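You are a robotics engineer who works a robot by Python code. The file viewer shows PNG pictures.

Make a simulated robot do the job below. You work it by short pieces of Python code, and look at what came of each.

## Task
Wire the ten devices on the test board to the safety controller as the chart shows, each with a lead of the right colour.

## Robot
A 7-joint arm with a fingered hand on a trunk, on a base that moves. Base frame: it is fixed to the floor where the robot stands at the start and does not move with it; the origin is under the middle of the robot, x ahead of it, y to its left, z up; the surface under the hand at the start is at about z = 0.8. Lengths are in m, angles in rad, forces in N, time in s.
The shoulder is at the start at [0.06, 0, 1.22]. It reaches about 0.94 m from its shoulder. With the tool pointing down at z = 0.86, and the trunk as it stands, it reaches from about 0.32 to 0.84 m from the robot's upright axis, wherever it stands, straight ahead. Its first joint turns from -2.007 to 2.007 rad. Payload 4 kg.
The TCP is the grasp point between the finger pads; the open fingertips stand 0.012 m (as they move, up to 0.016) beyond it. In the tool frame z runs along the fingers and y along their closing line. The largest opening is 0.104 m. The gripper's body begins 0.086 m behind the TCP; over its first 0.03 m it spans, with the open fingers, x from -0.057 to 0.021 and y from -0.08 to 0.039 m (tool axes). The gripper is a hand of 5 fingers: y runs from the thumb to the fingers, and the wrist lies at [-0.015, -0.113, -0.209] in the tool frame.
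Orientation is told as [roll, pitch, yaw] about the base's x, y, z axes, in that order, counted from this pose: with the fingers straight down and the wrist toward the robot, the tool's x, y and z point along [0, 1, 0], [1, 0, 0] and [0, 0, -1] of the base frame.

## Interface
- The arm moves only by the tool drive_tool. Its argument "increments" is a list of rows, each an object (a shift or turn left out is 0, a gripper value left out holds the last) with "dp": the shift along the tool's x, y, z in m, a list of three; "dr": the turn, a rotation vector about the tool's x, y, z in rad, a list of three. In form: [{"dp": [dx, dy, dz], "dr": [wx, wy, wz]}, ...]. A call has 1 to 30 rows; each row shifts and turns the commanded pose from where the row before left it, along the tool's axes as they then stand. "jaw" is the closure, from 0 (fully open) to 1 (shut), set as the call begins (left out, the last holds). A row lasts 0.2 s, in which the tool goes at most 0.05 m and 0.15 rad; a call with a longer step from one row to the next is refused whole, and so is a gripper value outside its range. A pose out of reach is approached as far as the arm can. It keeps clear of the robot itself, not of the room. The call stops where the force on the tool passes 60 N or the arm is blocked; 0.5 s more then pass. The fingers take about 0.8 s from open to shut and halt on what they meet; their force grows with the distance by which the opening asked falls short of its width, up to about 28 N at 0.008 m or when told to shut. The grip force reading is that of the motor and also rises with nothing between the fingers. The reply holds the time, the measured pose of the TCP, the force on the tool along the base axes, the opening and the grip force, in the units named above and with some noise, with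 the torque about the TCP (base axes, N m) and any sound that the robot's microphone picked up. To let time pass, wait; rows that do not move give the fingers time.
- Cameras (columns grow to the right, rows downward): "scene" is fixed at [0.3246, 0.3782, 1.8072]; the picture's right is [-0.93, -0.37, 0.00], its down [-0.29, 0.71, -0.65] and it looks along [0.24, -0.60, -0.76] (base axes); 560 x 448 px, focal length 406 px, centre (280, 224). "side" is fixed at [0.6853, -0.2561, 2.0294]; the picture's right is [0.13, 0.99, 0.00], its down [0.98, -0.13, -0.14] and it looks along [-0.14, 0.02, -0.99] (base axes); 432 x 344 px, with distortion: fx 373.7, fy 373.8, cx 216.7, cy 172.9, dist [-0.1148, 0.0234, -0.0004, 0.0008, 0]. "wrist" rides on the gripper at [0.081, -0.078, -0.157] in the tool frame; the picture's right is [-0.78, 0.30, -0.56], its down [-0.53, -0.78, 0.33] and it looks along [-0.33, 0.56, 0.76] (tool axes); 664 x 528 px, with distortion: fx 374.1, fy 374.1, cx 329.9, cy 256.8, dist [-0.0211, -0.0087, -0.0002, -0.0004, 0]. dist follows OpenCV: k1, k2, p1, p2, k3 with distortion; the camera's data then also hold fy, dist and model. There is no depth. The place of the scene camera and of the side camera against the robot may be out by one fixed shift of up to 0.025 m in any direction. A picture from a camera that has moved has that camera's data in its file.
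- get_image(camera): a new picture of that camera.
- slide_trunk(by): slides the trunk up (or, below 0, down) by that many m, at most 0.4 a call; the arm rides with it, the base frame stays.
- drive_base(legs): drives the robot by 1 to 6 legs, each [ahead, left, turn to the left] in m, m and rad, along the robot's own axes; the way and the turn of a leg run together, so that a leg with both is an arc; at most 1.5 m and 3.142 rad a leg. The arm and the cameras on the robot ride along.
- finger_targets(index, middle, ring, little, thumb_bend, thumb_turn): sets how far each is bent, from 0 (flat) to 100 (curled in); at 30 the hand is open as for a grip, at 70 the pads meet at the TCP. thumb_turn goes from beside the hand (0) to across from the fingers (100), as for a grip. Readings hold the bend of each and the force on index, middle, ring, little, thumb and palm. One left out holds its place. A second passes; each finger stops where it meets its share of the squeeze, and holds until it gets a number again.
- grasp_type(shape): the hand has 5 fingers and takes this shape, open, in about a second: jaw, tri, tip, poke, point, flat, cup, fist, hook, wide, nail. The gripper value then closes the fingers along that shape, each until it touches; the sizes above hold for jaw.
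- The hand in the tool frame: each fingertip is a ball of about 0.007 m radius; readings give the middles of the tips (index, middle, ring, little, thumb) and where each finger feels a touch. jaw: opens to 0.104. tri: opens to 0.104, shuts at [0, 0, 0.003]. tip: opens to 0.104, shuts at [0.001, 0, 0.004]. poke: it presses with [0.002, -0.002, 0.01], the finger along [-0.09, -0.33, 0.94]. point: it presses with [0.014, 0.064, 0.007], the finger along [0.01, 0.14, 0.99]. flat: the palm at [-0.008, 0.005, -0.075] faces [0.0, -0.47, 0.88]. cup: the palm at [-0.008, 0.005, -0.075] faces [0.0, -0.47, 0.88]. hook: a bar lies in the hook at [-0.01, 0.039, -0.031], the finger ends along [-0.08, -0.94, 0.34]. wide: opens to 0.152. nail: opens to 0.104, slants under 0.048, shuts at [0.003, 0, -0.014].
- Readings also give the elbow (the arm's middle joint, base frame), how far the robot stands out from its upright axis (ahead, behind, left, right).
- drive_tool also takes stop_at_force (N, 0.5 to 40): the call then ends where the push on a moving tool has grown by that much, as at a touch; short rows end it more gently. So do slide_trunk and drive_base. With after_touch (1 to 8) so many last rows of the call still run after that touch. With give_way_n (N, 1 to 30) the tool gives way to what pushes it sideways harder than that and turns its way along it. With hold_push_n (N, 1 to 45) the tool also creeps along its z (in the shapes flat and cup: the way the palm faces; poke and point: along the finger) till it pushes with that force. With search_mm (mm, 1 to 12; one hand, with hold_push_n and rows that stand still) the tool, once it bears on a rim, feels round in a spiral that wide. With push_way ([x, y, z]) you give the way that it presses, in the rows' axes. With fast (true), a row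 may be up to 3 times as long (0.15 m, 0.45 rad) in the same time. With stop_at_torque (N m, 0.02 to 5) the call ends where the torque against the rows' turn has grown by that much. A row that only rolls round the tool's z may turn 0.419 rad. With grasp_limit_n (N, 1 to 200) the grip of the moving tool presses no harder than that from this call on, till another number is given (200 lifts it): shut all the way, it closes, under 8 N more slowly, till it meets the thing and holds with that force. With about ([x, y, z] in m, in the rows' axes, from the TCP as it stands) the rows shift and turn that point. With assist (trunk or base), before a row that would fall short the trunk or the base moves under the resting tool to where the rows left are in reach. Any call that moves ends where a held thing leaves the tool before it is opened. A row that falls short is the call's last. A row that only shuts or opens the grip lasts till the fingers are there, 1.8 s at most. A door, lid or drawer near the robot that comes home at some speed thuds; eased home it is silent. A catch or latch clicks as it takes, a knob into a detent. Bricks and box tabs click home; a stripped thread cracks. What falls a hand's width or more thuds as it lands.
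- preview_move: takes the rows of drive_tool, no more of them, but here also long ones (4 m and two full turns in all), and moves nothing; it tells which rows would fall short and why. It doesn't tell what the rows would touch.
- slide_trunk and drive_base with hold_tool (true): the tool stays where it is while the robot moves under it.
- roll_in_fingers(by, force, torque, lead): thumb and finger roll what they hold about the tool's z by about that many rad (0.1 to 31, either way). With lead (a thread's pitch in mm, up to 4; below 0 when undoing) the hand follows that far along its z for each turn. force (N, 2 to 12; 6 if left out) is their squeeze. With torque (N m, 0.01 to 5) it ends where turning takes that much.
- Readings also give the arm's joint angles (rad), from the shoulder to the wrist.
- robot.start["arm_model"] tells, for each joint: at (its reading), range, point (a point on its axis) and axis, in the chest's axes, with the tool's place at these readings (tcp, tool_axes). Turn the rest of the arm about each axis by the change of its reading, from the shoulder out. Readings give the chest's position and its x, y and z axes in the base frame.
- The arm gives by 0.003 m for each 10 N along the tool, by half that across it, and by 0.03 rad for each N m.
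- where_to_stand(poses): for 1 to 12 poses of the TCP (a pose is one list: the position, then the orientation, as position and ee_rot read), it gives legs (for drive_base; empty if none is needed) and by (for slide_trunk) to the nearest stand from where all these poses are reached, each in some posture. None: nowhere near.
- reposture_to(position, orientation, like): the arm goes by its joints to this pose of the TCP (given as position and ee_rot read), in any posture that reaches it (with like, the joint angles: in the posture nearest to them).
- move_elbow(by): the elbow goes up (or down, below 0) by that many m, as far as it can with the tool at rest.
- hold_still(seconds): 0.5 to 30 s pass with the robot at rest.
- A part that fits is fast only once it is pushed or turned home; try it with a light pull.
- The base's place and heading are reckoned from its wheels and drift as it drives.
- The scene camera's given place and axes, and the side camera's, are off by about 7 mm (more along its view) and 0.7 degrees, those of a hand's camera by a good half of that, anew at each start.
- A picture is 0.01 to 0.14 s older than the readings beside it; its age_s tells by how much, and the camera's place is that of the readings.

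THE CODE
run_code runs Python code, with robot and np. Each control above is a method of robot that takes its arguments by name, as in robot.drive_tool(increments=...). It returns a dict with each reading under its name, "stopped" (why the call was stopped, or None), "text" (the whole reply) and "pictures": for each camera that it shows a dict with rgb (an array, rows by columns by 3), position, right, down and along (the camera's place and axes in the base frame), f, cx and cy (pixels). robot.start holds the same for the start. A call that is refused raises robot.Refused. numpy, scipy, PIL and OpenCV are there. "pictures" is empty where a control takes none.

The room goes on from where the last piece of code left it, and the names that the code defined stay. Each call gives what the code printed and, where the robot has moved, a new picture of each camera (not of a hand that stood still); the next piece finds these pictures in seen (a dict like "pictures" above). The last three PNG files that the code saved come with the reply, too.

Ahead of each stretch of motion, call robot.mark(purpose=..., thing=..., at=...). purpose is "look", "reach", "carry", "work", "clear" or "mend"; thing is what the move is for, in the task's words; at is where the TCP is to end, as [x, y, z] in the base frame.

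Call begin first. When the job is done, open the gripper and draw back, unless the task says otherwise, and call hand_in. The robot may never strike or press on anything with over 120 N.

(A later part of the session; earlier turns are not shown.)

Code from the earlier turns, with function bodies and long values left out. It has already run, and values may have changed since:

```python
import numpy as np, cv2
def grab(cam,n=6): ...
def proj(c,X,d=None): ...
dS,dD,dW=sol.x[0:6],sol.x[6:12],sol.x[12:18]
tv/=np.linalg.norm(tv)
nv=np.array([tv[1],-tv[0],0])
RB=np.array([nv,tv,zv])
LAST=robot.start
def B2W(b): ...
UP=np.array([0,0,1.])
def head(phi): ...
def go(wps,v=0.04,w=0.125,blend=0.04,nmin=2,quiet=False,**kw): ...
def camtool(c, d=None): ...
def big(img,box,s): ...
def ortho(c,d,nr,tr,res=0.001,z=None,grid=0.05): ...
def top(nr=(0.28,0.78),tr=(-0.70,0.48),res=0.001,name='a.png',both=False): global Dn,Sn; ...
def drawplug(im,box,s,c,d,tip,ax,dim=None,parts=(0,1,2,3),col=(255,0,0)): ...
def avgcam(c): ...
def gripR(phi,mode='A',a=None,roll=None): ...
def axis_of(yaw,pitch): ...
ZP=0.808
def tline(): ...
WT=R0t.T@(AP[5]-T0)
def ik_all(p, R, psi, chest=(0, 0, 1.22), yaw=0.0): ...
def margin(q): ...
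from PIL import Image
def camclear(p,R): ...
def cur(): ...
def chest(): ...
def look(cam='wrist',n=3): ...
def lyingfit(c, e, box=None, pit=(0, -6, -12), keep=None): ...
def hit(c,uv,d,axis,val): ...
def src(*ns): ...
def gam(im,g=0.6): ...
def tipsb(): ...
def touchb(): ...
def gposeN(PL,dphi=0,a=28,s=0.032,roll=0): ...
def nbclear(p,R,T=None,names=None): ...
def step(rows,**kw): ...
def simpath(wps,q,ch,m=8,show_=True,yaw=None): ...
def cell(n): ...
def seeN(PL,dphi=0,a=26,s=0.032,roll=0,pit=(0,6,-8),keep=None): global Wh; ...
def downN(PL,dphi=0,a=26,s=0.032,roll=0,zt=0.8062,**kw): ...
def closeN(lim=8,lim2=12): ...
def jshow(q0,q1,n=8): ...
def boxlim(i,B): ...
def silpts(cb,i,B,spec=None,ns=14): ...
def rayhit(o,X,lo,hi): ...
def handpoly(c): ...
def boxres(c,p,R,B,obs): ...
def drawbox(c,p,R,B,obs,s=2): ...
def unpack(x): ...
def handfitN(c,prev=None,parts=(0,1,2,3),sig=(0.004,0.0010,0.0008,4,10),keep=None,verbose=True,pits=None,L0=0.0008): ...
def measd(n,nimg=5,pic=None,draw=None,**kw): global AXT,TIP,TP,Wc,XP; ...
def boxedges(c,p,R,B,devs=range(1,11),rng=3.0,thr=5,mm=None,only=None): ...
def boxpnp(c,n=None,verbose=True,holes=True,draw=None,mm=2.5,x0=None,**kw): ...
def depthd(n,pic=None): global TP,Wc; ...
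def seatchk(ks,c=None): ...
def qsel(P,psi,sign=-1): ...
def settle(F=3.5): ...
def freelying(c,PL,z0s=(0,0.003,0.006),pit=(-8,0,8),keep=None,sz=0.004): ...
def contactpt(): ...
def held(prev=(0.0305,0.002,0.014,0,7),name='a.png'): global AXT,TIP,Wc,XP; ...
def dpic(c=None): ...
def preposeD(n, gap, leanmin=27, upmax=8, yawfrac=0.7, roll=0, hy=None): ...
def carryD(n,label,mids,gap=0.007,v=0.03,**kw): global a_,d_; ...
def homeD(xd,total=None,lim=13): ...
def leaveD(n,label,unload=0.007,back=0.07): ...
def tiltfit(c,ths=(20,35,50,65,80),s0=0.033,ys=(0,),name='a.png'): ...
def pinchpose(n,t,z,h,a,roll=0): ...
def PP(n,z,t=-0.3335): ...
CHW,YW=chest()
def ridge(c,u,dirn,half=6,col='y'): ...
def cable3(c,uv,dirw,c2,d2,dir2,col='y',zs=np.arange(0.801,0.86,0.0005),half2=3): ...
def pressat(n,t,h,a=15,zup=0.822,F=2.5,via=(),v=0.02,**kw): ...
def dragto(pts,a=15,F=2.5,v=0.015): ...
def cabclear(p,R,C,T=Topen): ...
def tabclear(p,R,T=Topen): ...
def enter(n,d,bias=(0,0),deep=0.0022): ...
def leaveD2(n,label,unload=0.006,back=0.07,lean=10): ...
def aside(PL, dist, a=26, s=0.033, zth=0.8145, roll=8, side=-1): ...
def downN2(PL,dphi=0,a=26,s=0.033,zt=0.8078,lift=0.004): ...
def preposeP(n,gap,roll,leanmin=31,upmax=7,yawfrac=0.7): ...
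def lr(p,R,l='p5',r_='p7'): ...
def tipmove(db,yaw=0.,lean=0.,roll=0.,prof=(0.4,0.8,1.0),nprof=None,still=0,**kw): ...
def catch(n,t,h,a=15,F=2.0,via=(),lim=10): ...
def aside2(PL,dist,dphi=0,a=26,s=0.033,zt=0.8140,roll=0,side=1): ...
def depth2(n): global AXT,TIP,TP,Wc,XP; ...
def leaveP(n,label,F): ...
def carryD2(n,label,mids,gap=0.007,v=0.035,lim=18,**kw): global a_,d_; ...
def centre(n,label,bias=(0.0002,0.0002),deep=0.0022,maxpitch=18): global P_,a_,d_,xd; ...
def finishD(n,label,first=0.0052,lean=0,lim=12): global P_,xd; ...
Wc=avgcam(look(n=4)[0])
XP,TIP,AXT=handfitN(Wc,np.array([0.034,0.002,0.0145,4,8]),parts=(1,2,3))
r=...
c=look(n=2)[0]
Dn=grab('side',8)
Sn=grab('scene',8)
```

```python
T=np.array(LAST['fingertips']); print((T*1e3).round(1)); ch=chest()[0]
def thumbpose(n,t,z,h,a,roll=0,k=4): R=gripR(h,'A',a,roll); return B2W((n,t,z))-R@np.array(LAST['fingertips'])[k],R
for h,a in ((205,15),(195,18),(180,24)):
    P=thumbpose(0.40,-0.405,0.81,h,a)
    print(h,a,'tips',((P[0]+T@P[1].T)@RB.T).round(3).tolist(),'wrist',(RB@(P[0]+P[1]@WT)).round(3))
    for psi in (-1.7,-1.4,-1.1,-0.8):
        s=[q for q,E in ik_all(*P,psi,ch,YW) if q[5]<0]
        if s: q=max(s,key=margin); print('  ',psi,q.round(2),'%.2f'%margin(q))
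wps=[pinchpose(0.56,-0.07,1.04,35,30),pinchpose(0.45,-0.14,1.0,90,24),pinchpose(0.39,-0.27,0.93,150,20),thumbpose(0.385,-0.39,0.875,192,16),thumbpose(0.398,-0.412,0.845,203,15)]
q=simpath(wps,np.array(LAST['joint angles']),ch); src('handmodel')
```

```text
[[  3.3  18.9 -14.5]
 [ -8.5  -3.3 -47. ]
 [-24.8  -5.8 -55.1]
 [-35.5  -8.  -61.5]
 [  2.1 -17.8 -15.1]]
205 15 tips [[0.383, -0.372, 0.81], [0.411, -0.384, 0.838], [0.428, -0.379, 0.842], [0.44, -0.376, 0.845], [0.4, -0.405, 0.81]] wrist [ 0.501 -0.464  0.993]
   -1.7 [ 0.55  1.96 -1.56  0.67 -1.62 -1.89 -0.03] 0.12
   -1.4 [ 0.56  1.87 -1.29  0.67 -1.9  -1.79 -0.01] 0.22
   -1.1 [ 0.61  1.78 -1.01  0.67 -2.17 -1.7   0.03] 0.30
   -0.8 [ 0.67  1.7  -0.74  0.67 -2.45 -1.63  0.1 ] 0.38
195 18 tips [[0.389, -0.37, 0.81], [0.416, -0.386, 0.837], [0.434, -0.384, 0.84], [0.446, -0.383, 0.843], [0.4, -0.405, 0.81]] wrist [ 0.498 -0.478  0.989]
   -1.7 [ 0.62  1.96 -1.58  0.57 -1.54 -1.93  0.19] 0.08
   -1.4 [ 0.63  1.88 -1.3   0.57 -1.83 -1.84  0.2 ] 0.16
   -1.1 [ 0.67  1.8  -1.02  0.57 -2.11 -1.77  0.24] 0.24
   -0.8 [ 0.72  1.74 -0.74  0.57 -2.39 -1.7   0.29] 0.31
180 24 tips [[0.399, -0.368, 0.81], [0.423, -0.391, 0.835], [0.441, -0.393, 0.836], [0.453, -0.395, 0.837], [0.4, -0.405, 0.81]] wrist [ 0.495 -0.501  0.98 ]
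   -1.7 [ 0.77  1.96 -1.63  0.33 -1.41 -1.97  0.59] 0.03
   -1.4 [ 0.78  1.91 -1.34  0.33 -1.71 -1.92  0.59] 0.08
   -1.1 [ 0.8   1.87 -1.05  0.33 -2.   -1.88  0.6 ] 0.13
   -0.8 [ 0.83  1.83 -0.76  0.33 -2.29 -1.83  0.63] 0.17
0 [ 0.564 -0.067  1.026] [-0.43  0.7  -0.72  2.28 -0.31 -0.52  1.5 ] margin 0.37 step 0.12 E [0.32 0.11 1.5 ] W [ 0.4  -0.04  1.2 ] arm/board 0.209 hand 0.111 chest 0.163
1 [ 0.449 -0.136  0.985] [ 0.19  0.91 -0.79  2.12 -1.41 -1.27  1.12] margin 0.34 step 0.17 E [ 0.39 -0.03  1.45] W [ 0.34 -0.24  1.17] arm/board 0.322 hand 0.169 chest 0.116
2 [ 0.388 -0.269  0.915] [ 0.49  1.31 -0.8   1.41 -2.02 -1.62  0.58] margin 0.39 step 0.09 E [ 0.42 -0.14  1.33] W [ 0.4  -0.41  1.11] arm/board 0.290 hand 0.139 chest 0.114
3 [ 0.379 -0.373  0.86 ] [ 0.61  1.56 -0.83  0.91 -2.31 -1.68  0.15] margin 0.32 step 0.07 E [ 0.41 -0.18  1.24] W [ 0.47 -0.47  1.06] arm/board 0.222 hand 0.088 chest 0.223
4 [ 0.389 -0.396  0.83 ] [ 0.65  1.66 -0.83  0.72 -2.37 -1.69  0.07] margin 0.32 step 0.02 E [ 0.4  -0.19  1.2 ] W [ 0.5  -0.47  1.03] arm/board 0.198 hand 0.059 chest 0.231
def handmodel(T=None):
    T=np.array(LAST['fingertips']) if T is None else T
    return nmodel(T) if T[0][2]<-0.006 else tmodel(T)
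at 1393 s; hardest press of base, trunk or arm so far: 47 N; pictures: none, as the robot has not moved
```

```python
robot.mark(purpose='reach',thing='yellow lead for port 2',at=[float(x) for x in thumbpose(0.398,-0.412,0.81,203,15)[0]])
r=go(wps,v=0.045,blend=0.04,jaw=0.74,grasp_limit_n=8)
Wh=avgcam(look(n=4)[0]); box=(180,230,460,500); im=gam(big(Wh['rgb'],box,4),0.85)
for e in ((0.3925,-0.396,-116.6),(0.412,-0.413,-99.5)): drawplug(im,box,4,Wh,dW,B2W([e[0],e[1],ZP]),axis_of(e[2],0))
Image.fromarray(im).save('a.png'); print(tipsb()[[0,4]])
```

```text
rows 31 err mm [ 0.4  0.5 -0.6] deg 0.41
TCP(board) [ 0.3897 -0.3959  0.8293] {'t': 1400.4, 'stopped': None, 'ft_force': [0.4, -0.7, 0.1], 'finger_gap': 0.0275, 'grip_force': 0.1, 'joint angles': [0.625, 1.649, -0.852, 0.752, -2.347, -1.684, 0.059]}
[[ 0.3831 -0.3761  0.8434]
 [ 0.3999 -0.4145  0.8441]]
at 1400 s; hardest press of base, trunk or arm so far: 47 N; pictures: scene, wrist, side, a.png
```

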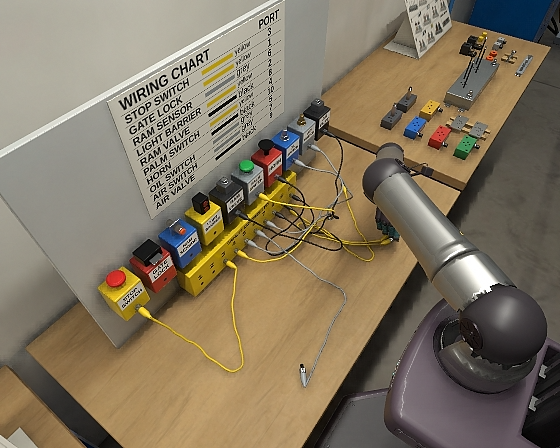

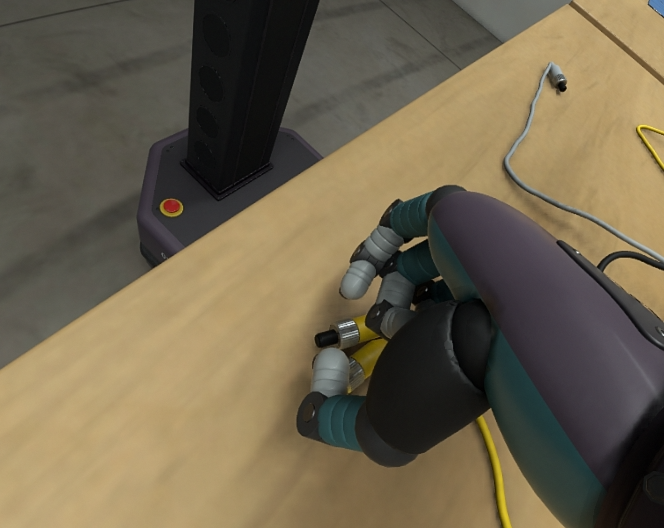

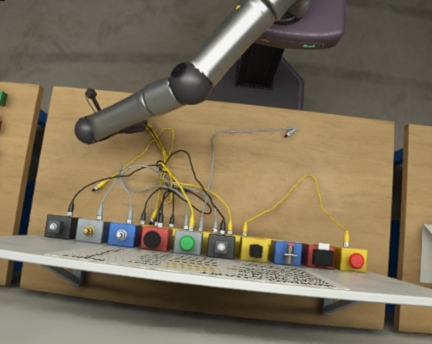

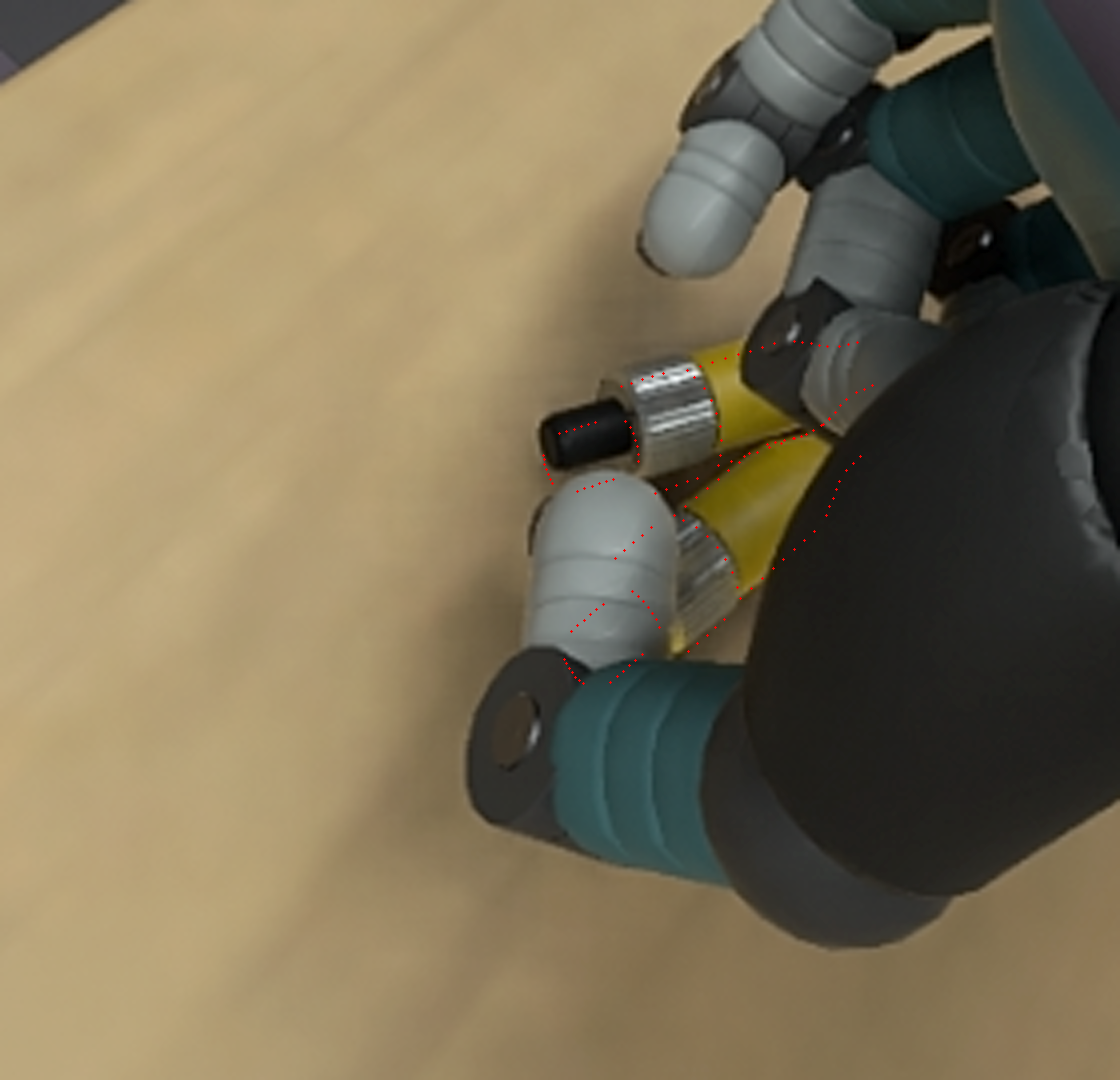

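```python
ut=proj(camtool(Wh),Wh['tips'][4],dW)
kp=lambda u:(np.linalg.norm(u-ut,axis=1)>22)&(u[:,0]<364)&(u[:,1]<349)
xl,fl=lyingfit(Wh,(0.3905,-0.393,-120),pit=(0,6,-8),keep=kp)
box=(280,290,400,410); im=gam(big(Wh['rgb'],box,8),0.85); drawplug(im,box,8,Wh,dW,*fl(xl)[:2]); drawplug(im,box,8,Wh,dW,B2W([0.411,-0.411,ZP]),axis_of(-99.5,0)); Image.fromarray(im).save('a.png')
```

```text
lying [   0.39     -0.3945 -119.1311    1.1059    0.    ] cost 44
at 1400 s; hardest press of base, trunk or arm so far: 47 N; pictures: a.png
```

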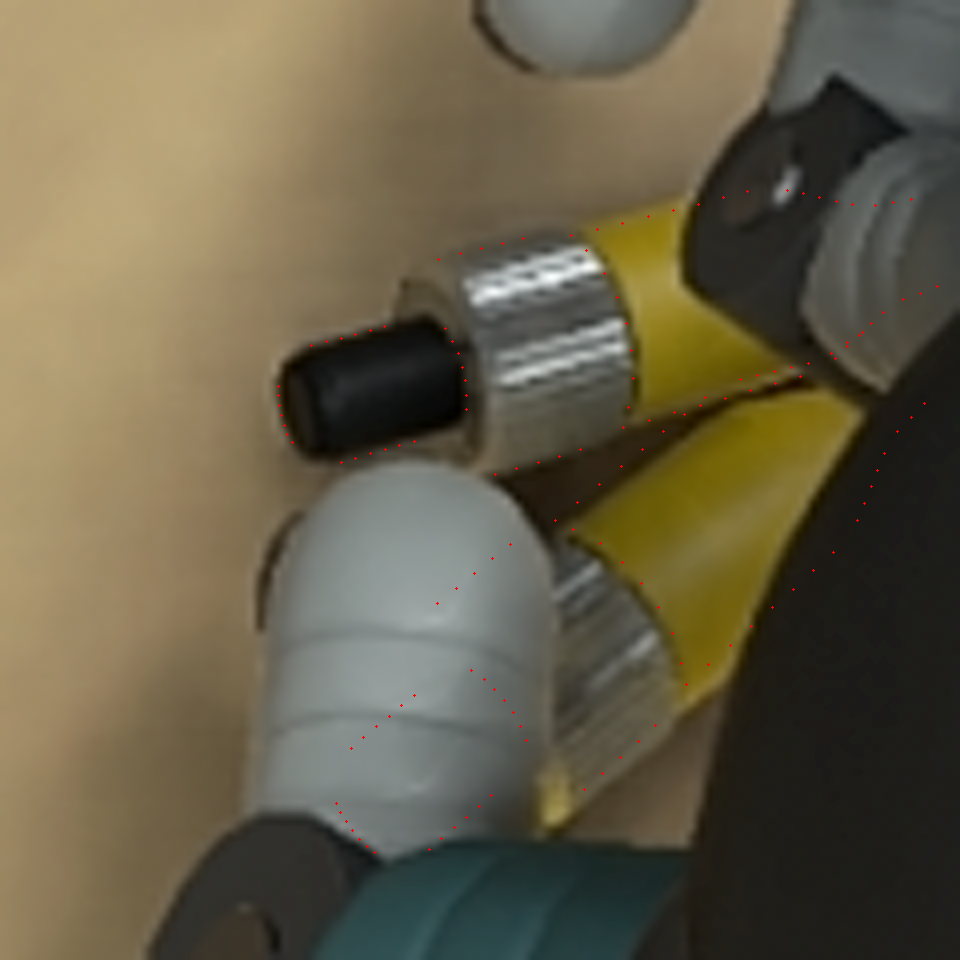

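```python
off=cur()[0]-Wh['ap']; tl=np.array([0.4167,-0.3464])
def tp(n,t,z,h,a): p,R=thumbpose(n,t,z,h,a); return p+off,R
wps=[tp(0.398,-0.409,0.820,203,15),tp(0.399,-0.407,0.8095,203,15)]
for i,an in enumerate((-107,-120,-135,-150,-160)):
    c=tl+0.0525*np.array([np.cos(np.radians(an)),np.sin(np.radians(an))]); wps.append(tp(c[0],c[1],0.8095,203-i*3,15+i))
r=go(wps,v=0.010,blend=0.003); print(r['finger forces'],tipsb()[[0,4]])
Wh=avgcam(look(n=3)[0]); box=(240,230,440,420); Image.fromarray(gam(big(Wh['rgb'],box,5),0.85)).save('a.png')
```

```text
rows 11 err mm [ 0.6  0.8 -1.1] deg 0.54
TCP(board) [ 0.361  -0.344   0.7938] {'t': 1403.2, 'stopped': None, 'ft_force': [-0.9, 0.3, 0.3], 'finger_gap': 0.0279, 'grip_force': 0.1, 'joint angles': [0.552, 1.66, -0.824, 0.967, -2.251, -1.574, 0.168]}
[0.1, 0.1, 0.6, 0.0, 0.2, 0.0] [[ 0.3592 -0.3231  0.8076]
 [ 0.3687 -0.3655  0.8096]]
at 1403 s; hardest press of base, trunk or arm so far: 47 N; pictures: scene, wrist, side, a.png
```

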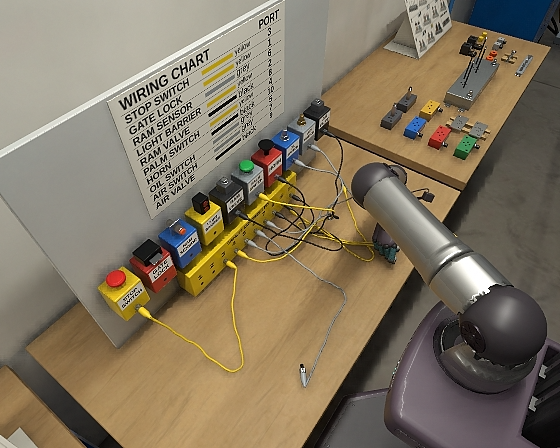

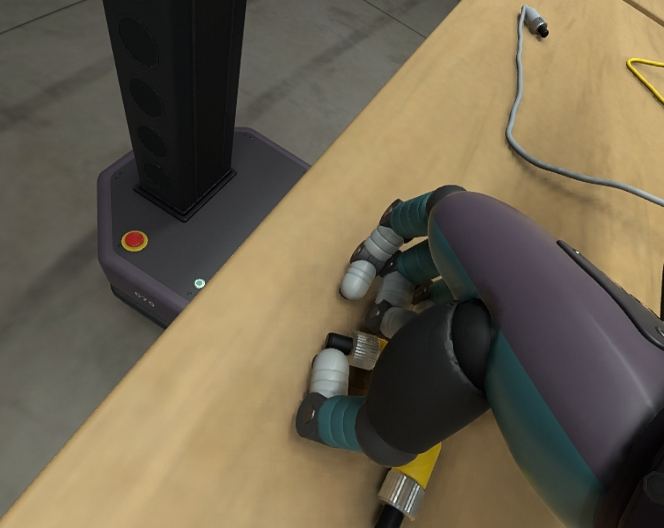

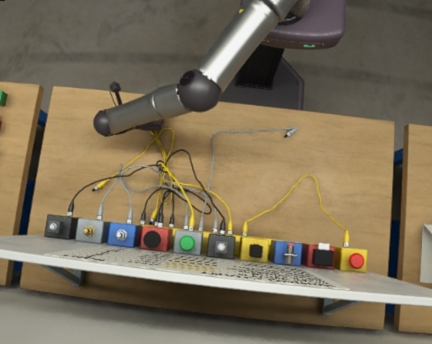

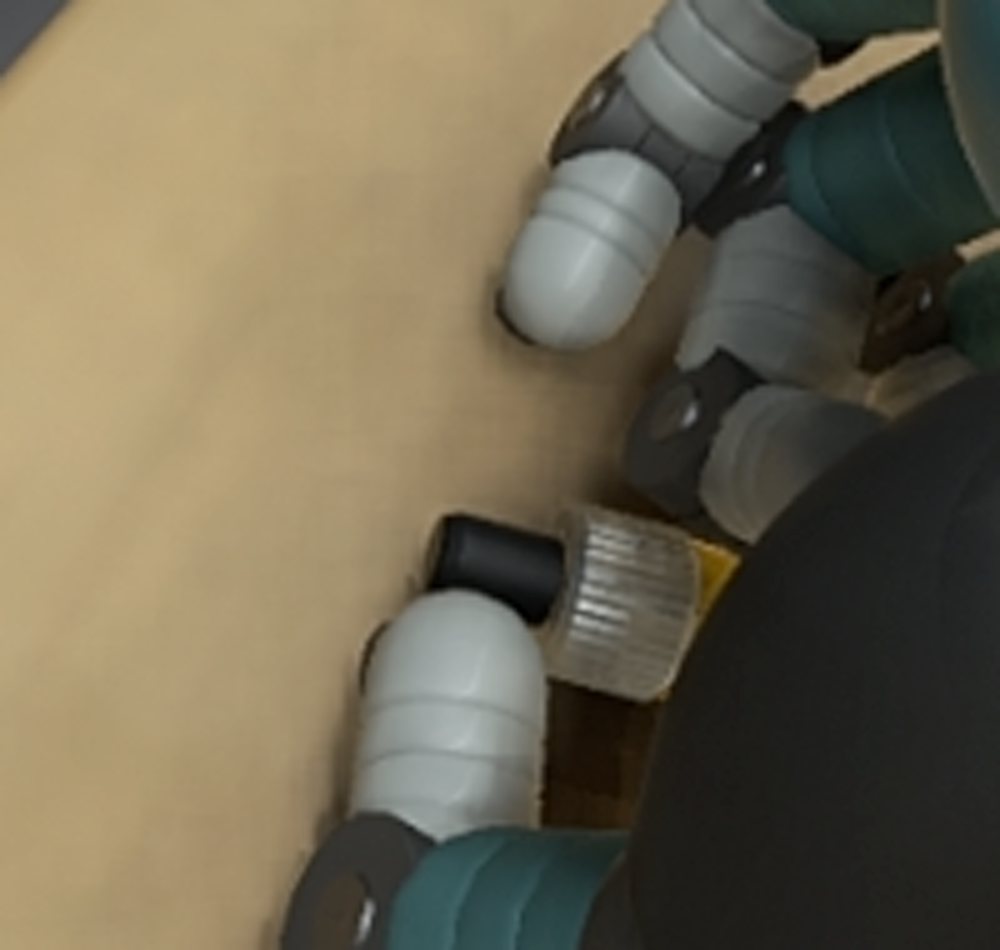

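```python
PL=np.array([0.362,-0.355,189.]); g,R=gposeN(PL,-4,22); p,R0=cur()
r=go([(p+UP*0.012-head(279)*-0.002,R0),(g+UP*0.022+off,R)],v=0.015,blend=0.006,jaw=0.80)
PL=seeN(PL,-4,22)
```

```text
rows 5 err mm [ 1.2 -2.5 -0.4] deg 0.32
TCP(board) [ 0.3914 -0.3523  0.8154] {'t': 1404.8, 'stopped': None, 'ft_force': [0.2, -0.5, -0.3], 'finger_gap': 0.0207, 'grip_force': 0.0, 'joint angles': [0.593, 1.672, -0.836, 0.805, -2.234, -1.707, 0.37]}
lying [ 3.6120e-01 -3.5620e-01  2.0236e+02 -4.5298e+00  8.0000e-04] cost 2
shift [-0.8 -1.2 13.4]
at 1405 s; hardest press of base, trunk or arm so far: 47 N; pictures: scene, wrist, side, a.png
```

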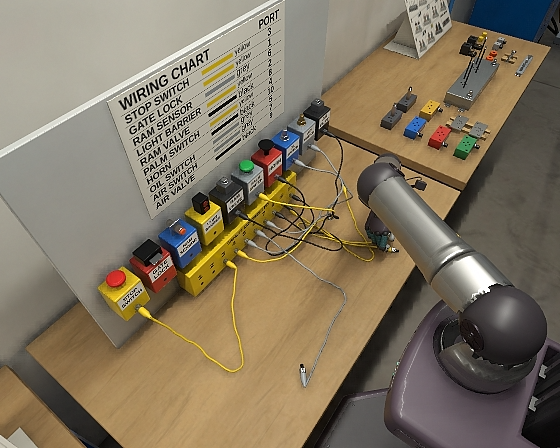

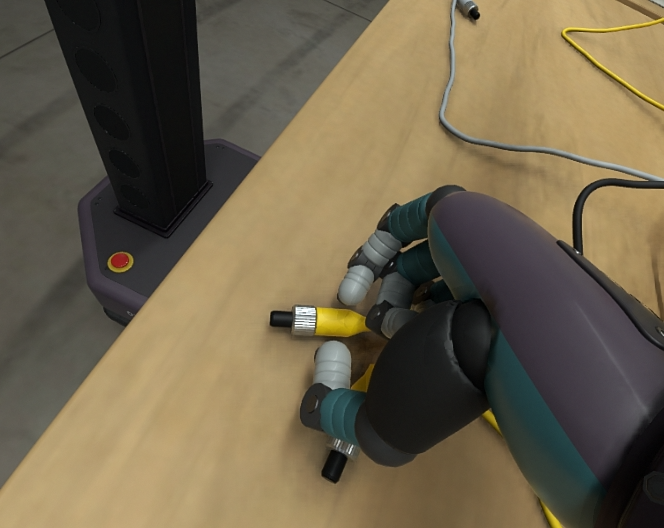

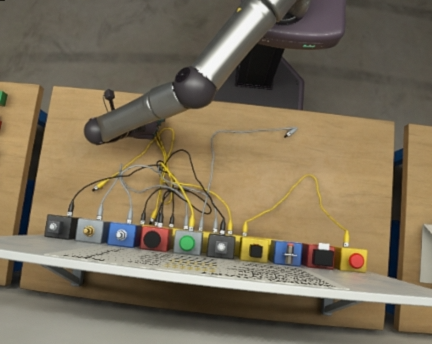

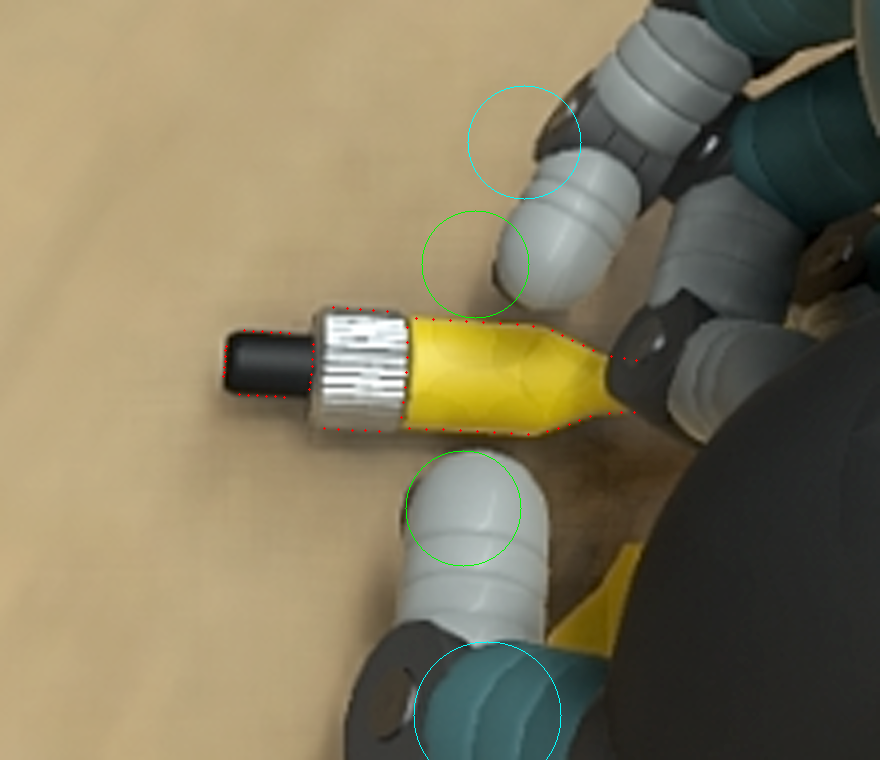

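```python
a=hit(Wh,(330,476),dW,2,0.808); b=hit(Wh,(343,446),dW,2,0.808); print(a,b,np.degrees(np.arctan2(*(a-b)[1::-1])))
for dphi in (-4,-10,-16):
    g,R=gposeN(PL,dphi,24,0.0325); J=RB@(g+R@(Wh['tips'][4]+[0,-0.0255,-0.008])); u=(b-a)/np.linalg.norm(b-a); d=J-a; print(dphi,J.round(3),'dist to twin axis %.1f'%(np.linalg.norm(d-u*(d@u))*1e3))
```

```text
[ 0.417 -0.408  0.808] [ 0.418 -0.395  0.808] -94.39870535499556
-4 [ 0.408 -0.383  0.816] dist to twin axis 13.5
-10 [ 0.404 -0.384  0.816] dist to twin axis 17.0
-16 [ 0.399 -0.385  0.816] dist to twin axis 20.8
at 1405 s; hardest press of base, trunk or arm so far: 47 N; pictures: none, as the robot has not moved
```

```python
r=downN(PL,-12,24,s=0.0325,zt=0.8070); settle(F=2.8); r=closeN(); held(); print('delta pic %.1f'%dpic(), LAST['joint angles'])
```

```text
rows 5 err mm [-0.5  1.9  1.1] deg 0.49
TCP(board) [ 0.3877 -0.3427  0.794 ] {'t': 1406.1, 'stopped': None, 'ft_force': [0.3, 0.2, 3.3], 'finger_gap': 0.0207, 'grip_force': 0.0, 'joint angles': [0.557, 1.723, -0.843, 0.787, -2.258, -1.679, 0.347]}
F [0.3, 0.2, 3.3] M [-0.03, -0.03, 0.03] [0.1, 0.2, 0.0, 0.1, 1.4, 0.0] touch [None, None, None, None, [0.3957, -0.3612, 0.8005]] tips [[0.3884, -0.3257, 0.8075], [0.395, -0.3596, 0.8086]]
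  lower: F [-0.2, 0.2, 4.8] [0.3, 0.9, 0.1, 0.0, 3.0, 0.0] [0.8072 0.8086]
shut 7.2 0.0107 [8.6, 0.1, 0.0, 0.0, 9.5, 0.1] [-0.8, -0.7, 4.5] [0.8076 0.8088]
lift None 5.5 0.0088 [6.9, 0.0, 0.0, 0.1, 7.0, 0.0] [0.8181 0.82  ]
   idx [ -4.6 -10.8  12.9] thb [-5.5 14.6 14.7] touch [-4.5 -7.2 12. ] [-4.5  8.3 15.1]
hand: s,L,U,yaw,pitch [31.7  2.4 16.1  9.4  9.2] sd [0.1 0.2 0.4 0.3 0.6] spread [0.1 0.1 0.2 0.6 1.3] 5 finger mid [-5.   1.9 13.8] cost 22
delta by touch -0.6
delta pic 1.5 [0.546, 1.698, -0.85, 0.817, -2.262, -1.684, 0.335]
at 1409 s; hardest press of base, trunk or arm so far: 47 N; pictures: scene, wrist, side, a.png
```

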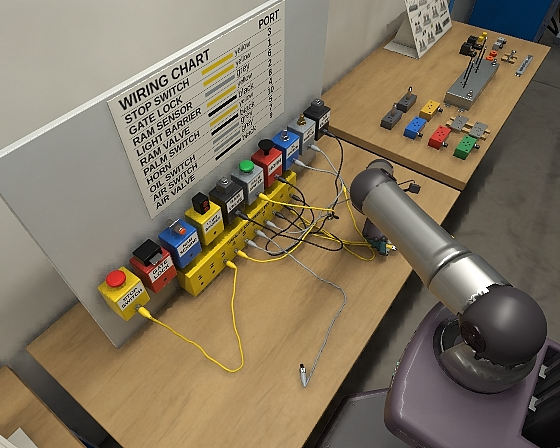

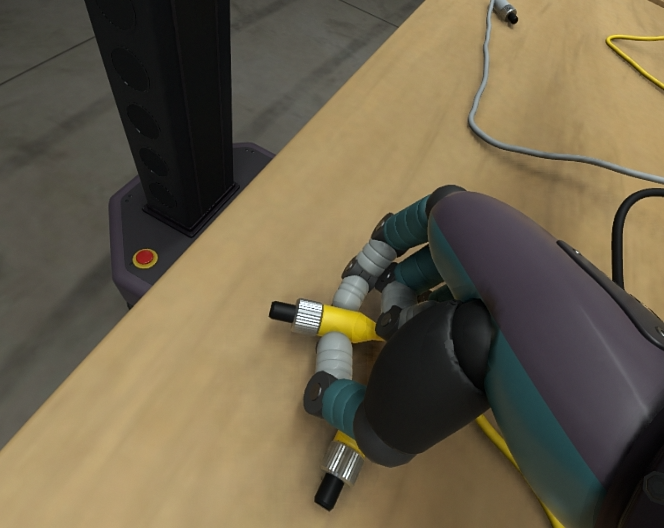

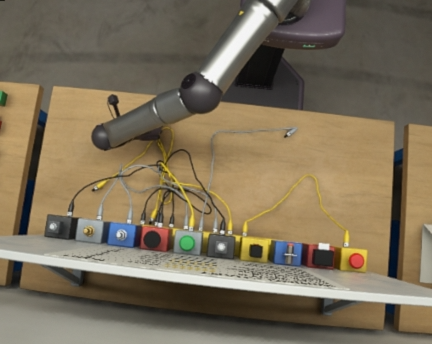

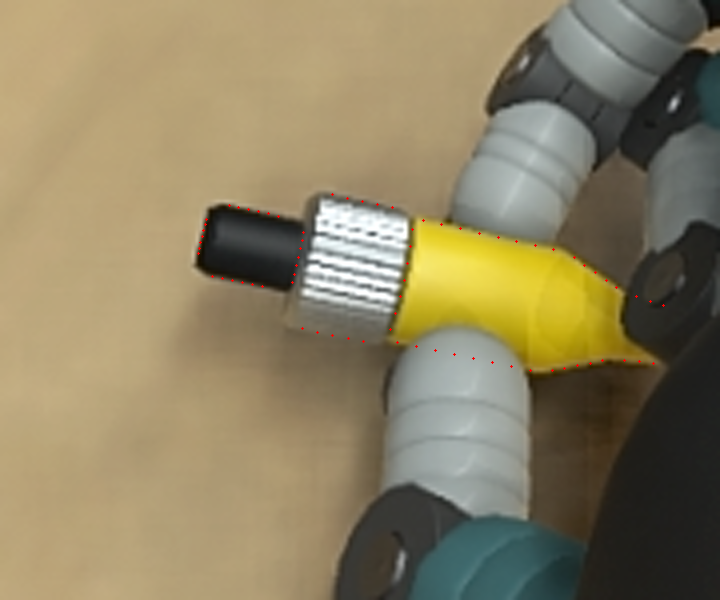

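```python
pp,Rp=preposeP('p2',0.008,-15,leanmin=28,upmax=13)
mids=[pinchpose(0.365,-0.335,0.845,185,24),pinchpose(0.315,-0.28,0.865,165,24),pinchpose(0.335,-0.14,0.88,132,24),pinchpose(0.40,0.0,0.88,110,24),pinchpose(0.44,0.10,0.88,98,24)]
q=simpath(mids+[pinchpose(0.54,0.085,0.88,50,26,-5),(pp-0.06*nv+UP*0.01,Rp),(pp,Rp)],np.array(LAST['joint angles']),chest()[0])
print('cam',camclear(pp,Rp),nbclear(pp,Rp))
```

```text
0 [ 0.362 -0.333  0.831] [ 0.52  1.62 -0.86  1.01 -2.25 -1.66  0.3 ] margin 0.33 step 0.03 E [ 0.42 -0.16  1.22] W [ 0.47 -0.44  1.02] arm/board 0.195 hand 0.028 chest 0.222
1 [ 0.313 -0.277  0.851] [ 0.5   1.49 -0.83  1.39 -2.12 -1.58  0.32] margin 0.36 step 0.05 E [ 0.43 -0.15  1.26] W [ 0.38 -0.41  1.04] arm/board 0.235 hand 0.053 chest 0.190
2 [ 0.335 -0.137  0.866] [ 0.36  1.31 -0.71  1.91 -1.73 -1.42  0.49] margin 0.44 step 0.07 E [ 0.44 -0.1   1.32] W [ 0.32 -0.29  1.05] arm/board 0.298 hand 0.072 chest 0.056
3 [0.401 0.003 0.866] [ 0.13  1.19 -0.44  2.22 -1.16 -1.21  0.59] margin 0.44 step 0.09 E [ 0.44 -0.02  1.36] W [ 0.33 -0.13  1.05] arm/board 0.303 hand 0.085 chest 0.035
4 [0.441 0.103 0.866] [-0.1   1.13 -0.19  2.29 -0.63 -1.07  0.62] margin 0.36 step 0.07 E [0.43 0.05 1.38] W [ 0.34 -0.01  1.05] arm/board 0.303 hand 0.085 chest 0.071
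5 [0.545 0.086 0.866] [-0.25  1.13  0.01  2.15  0.43 -0.97  0.69] margin 0.36 step 0.14 E [0.43 0.1  1.38] W [0.38 0.09 1.04] arm/board 0.306 hand 0.086 chest 0.095
6 [0.643 0.034 0.84 ] [-0.31  1.36  0.12  1.42  1.74 -1.16  0.16] margin 0.55 step 0.19 E [0.44 0.12 1.31] W [0.55 0.2  0.98] arm/board 0.145 hand 0.060 chest 0.143
7 [0.703 0.034 0.83 ] [-0.28  1.46  0.12  1.16  1.76 -1.18 -0.01] margin 0.83 step 0.04 E [0.45 0.11 1.27] W [0.61 0.2  0.97] arm/board 0.085 hand 0.014 chest 0.239
cam 0.008026138267152389 (8.7, 'index')
at 1409 s; hardest press of base, trunk or arm so far: 47 N; pictures: none, as the robot has not moved
```

```python
robot.mark(purpose='carry',thing='yellow lead plug to port 2',at=[float(x) for x in pp])
mids=[pinchpose(0.365,-0.335,0.845,185,24),pinchpose(0.325,-0.28,0.865,165,24),pinchpose(0.35,-0.15,0.88,132,24),pinchpose(0.415,-0.01,0.88,110,24)]
r=go(mids,v=0.022,blend=0.04,jaw=1.0,grasp_limit_n=16); tline(); held(XP); print('delta pic %.1f'%dpic(),r['finger forces'])
top(nr=(0.28,0.78),tr=(-0.62,0.10),res=0.0006,name='b.png')
```

```text
rows 20 err mm [-2.8  2.3 -2.4] deg 0.37
TCP(board) [ 0.413  -0.0044  0.8632] {'t': 1414.6, 'stopped': None, 'ft_force': [0.0, 1.2, 0.3], 'finger_gap': 0.009, 'grip_force': 7.2, 'joint angles': [0.143, 1.178, -0.436, 2.173, -1.194, -1.185, 0.628]}
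   idx [ -4.6 -10.8  12.9] thb [-6.7 14.7 13.8] touch [-5.7 -6.4 12.6] [-4.6  9.  12.4]
hand: s,L,U,yaw,pitch [32.2  1.8 13.9 11.8 10.4] sd [0.1 0.2 0.4 0.3 0.5] spread [0.  0.  0.1 0.1 0.2] 9 finger mid [-5.6  1.9 13.3] cost 15
delta by touch -2.1
delta pic 0.8 [7.3, 0.0, 0.1, 0.0, 7.3, 0.0]
at 1415 s; hardest press of base, trunk or arm so far: 47 N; pictures: scene, wrist, side, a.png, b.png
```

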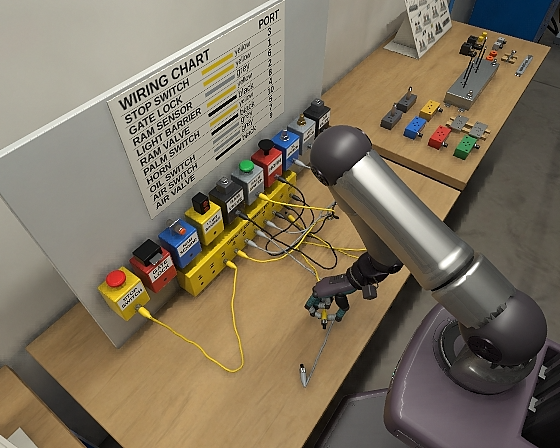

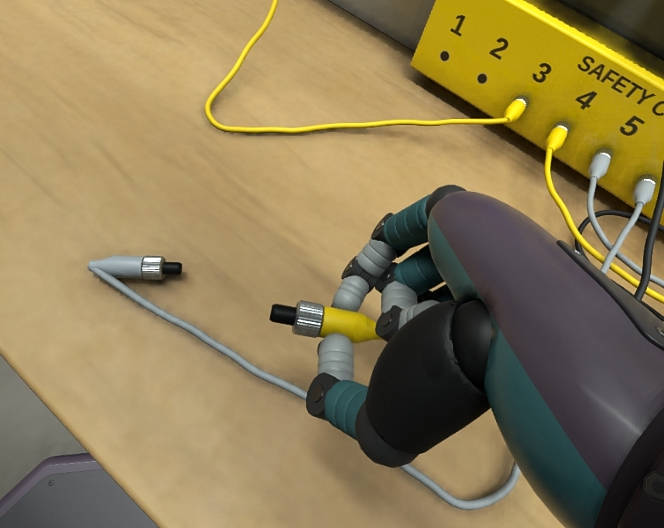

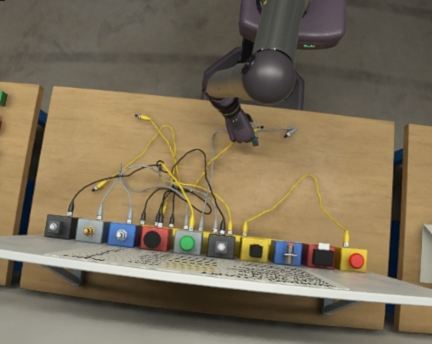

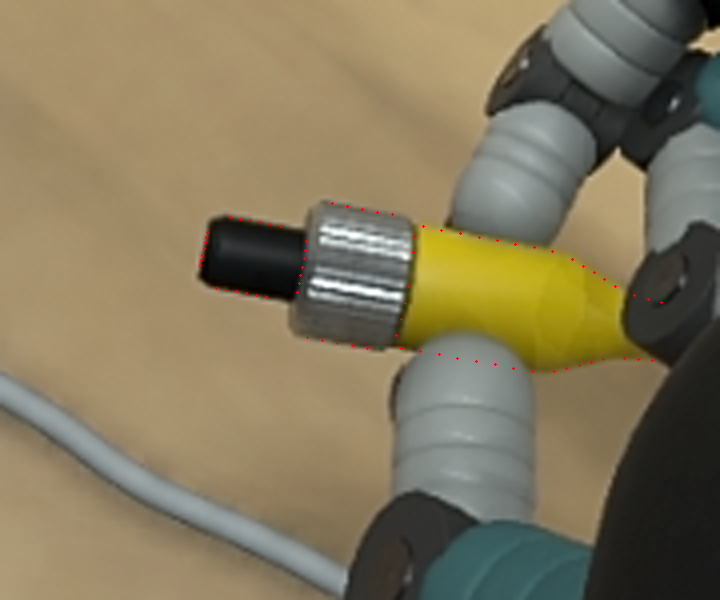

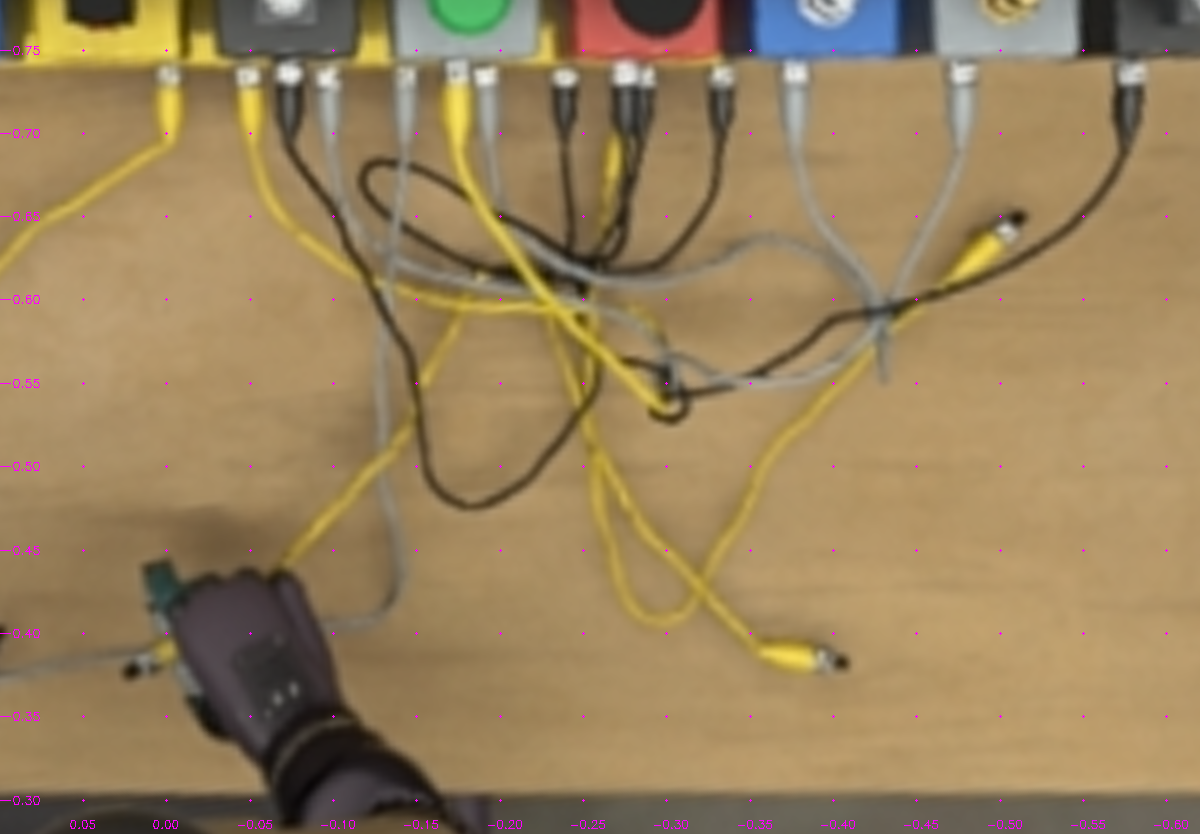

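```python
Sn=grab('scene',10)
Image.fromarray(big(gam(Sn['rgb'],0.9),(245,205,365,300),11)).save('a.png')
Image.fromarray(ortho(Dn,dD,(0.45,0.72),(-0.36,-0.06),0.00025)).save('b.png')
```

```text
at 1415 s; hardest press of base, trunk or arm so far: 47 N; pictures: a.png, b.png
```

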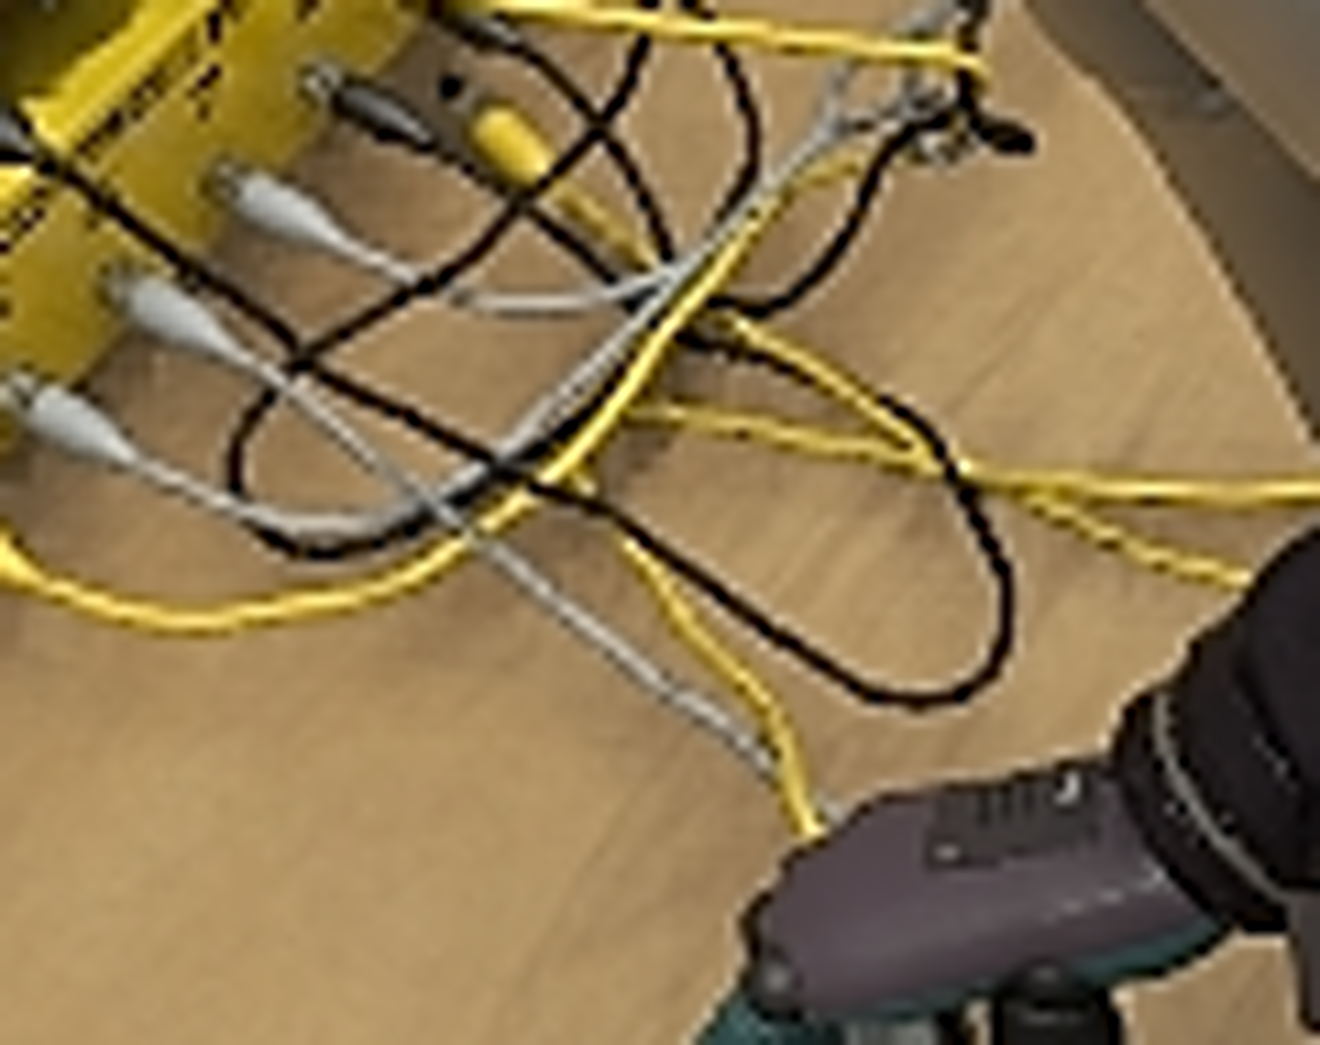

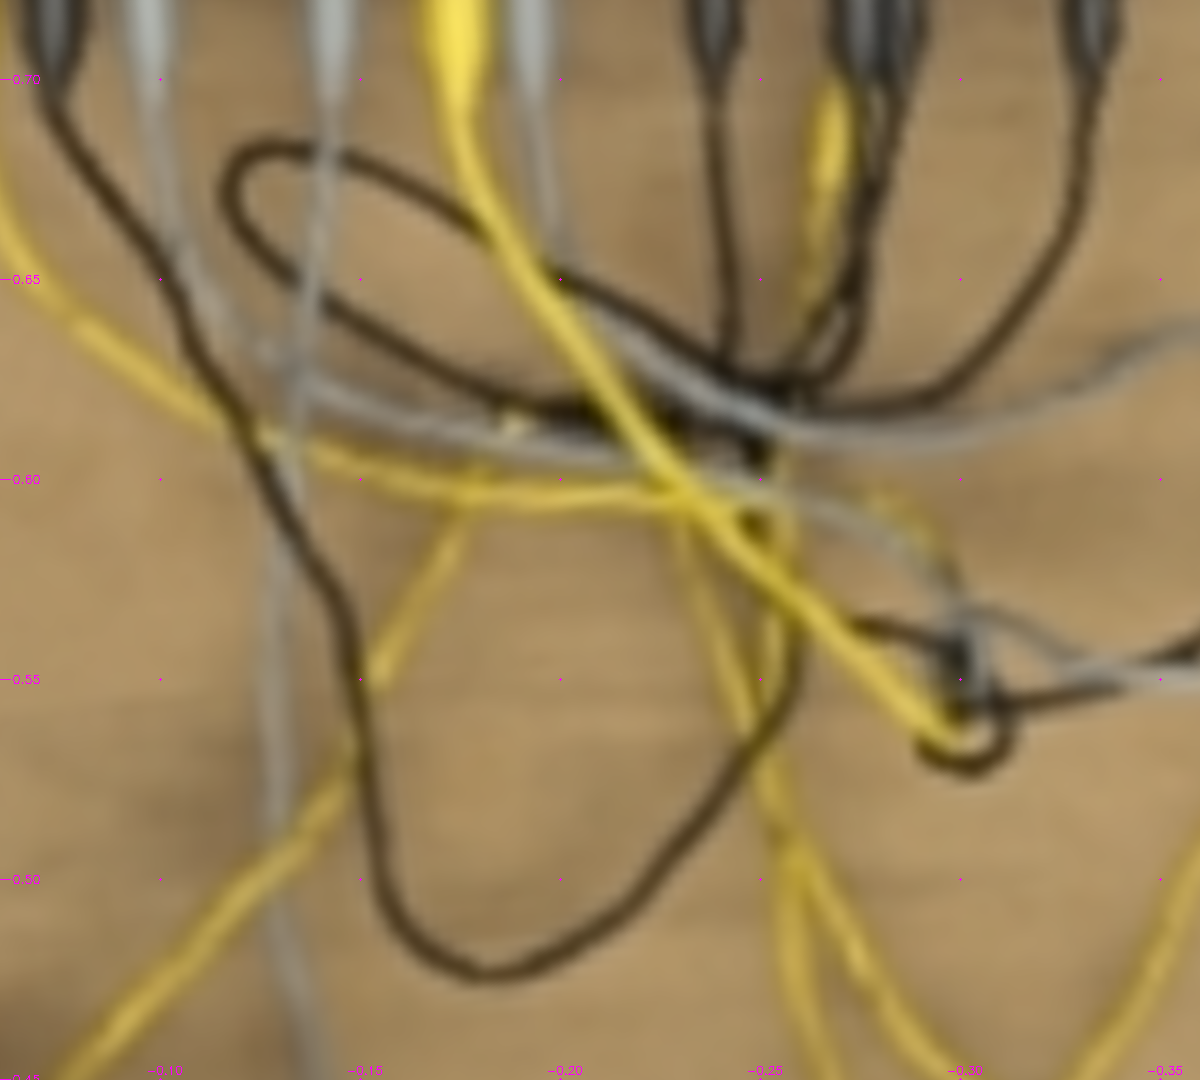

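```python
pp,Rp=preposeP('p2',0.008,-15,leanmin=28,upmax=13)
mids=[pinchpose(0.42,0.07,0.88,108,24),pinchpose(0.44,0.125,0.88,98,24),pinchpose(0.54,0.10,0.885,52,26,-5),(pp-0.06*nv+UP*0.012+tv*0.008,Rp)]
q=simpath(mids,np.array(LAST['joint angles']),chest()[0])
r=go(mids,v=0.025,blend=0.03,jaw=1.0,grasp_limit_n=17); tline(); d_,a_=measd('p2',nimg=4); print('delta pic %.1f'%dpic(),r['finger forces'])
```

```text
0 [0.421 0.074 0.866] [-0.01  1.14 -0.29  2.26 -0.92 -1.11  0.59] margin 0.39 step 0.04 E [0.44 0.02 1.38] W [ 0.34 -0.06  1.05] arm/board 0.305 hand 0.085 chest 0.080
1 [0.441 0.129 0.866] [-0.15  1.12 -0.14  2.29 -0.54 -1.05  0.6 ] margin 0.36 step 0.05 E [0.43 0.07 1.39] W [0.34 0.02 1.05] arm/board 0.308 hand 0.085 chest 0.088
2 [0.545 0.101 0.871] [-0.28  1.11  0.01  2.15  0.43 -0.96  0.68] margin 0.36 step 0.13 E [0.42 0.11 1.39] W [0.38 0.1  1.04] arm/board 0.308 hand 0.086 chest 0.095
3 [0.643 0.042 0.843] [-0.33  1.36  0.12  1.39  1.78 -1.19  0.14] margin 0.55 step 0.20 E [0.44 0.13 1.31] W [0.56 0.21 0.99] arm/board 0.140 hand 0.060 chest 0.143
rows 22 err mm [-0.5 -0.3  0.4] deg 0.23
TCP(board) [0.6428 0.0418 0.8438] {'t': 1420.2, 'stopped': None, 'ft_force': [0.8, 0.2, -0.6], 'finger_gap': 0.0088, 'grip_force': 7.5, 'joint angles': [-0.314, 1.349, 0.136, 1.407, 1.766, -1.19, 0.15]}
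   idx [ -4.6 -10.8  12.9] thb [-6.8 12.7 13.8] touch [-5.  -7.7 13.4] [-5.4  7.8 13.8]
hand: s,L,U,yaw,pitch [32.1  1.5 14.6 12.  11.7] sd [0.1 0.2 0.4 0.3 0.6] spread [0.  0.  0.1 0.1 0.3] 7 finger mid [-5.7  0.9 13.4] cost 22
pnp ['p1', 'p2'] shift mm [-1.1 -0.2  0.6] mrad [ 0.1 -0.4 -1.1] max res 0.4
socket - tip [ 69.5  -7.6 -15. ] yaw/pitch [5.  3.3] hand yaw -8.1 lean 26.9 cam 0.065
delta pic 0.5 [7.4, 0.0, 0.0, 0.1, 7.4, 0.0]
at 1420 s; hardest press of base, trunk or arm so far: 47 N; pictures: scene, wrist, side, a.png
```

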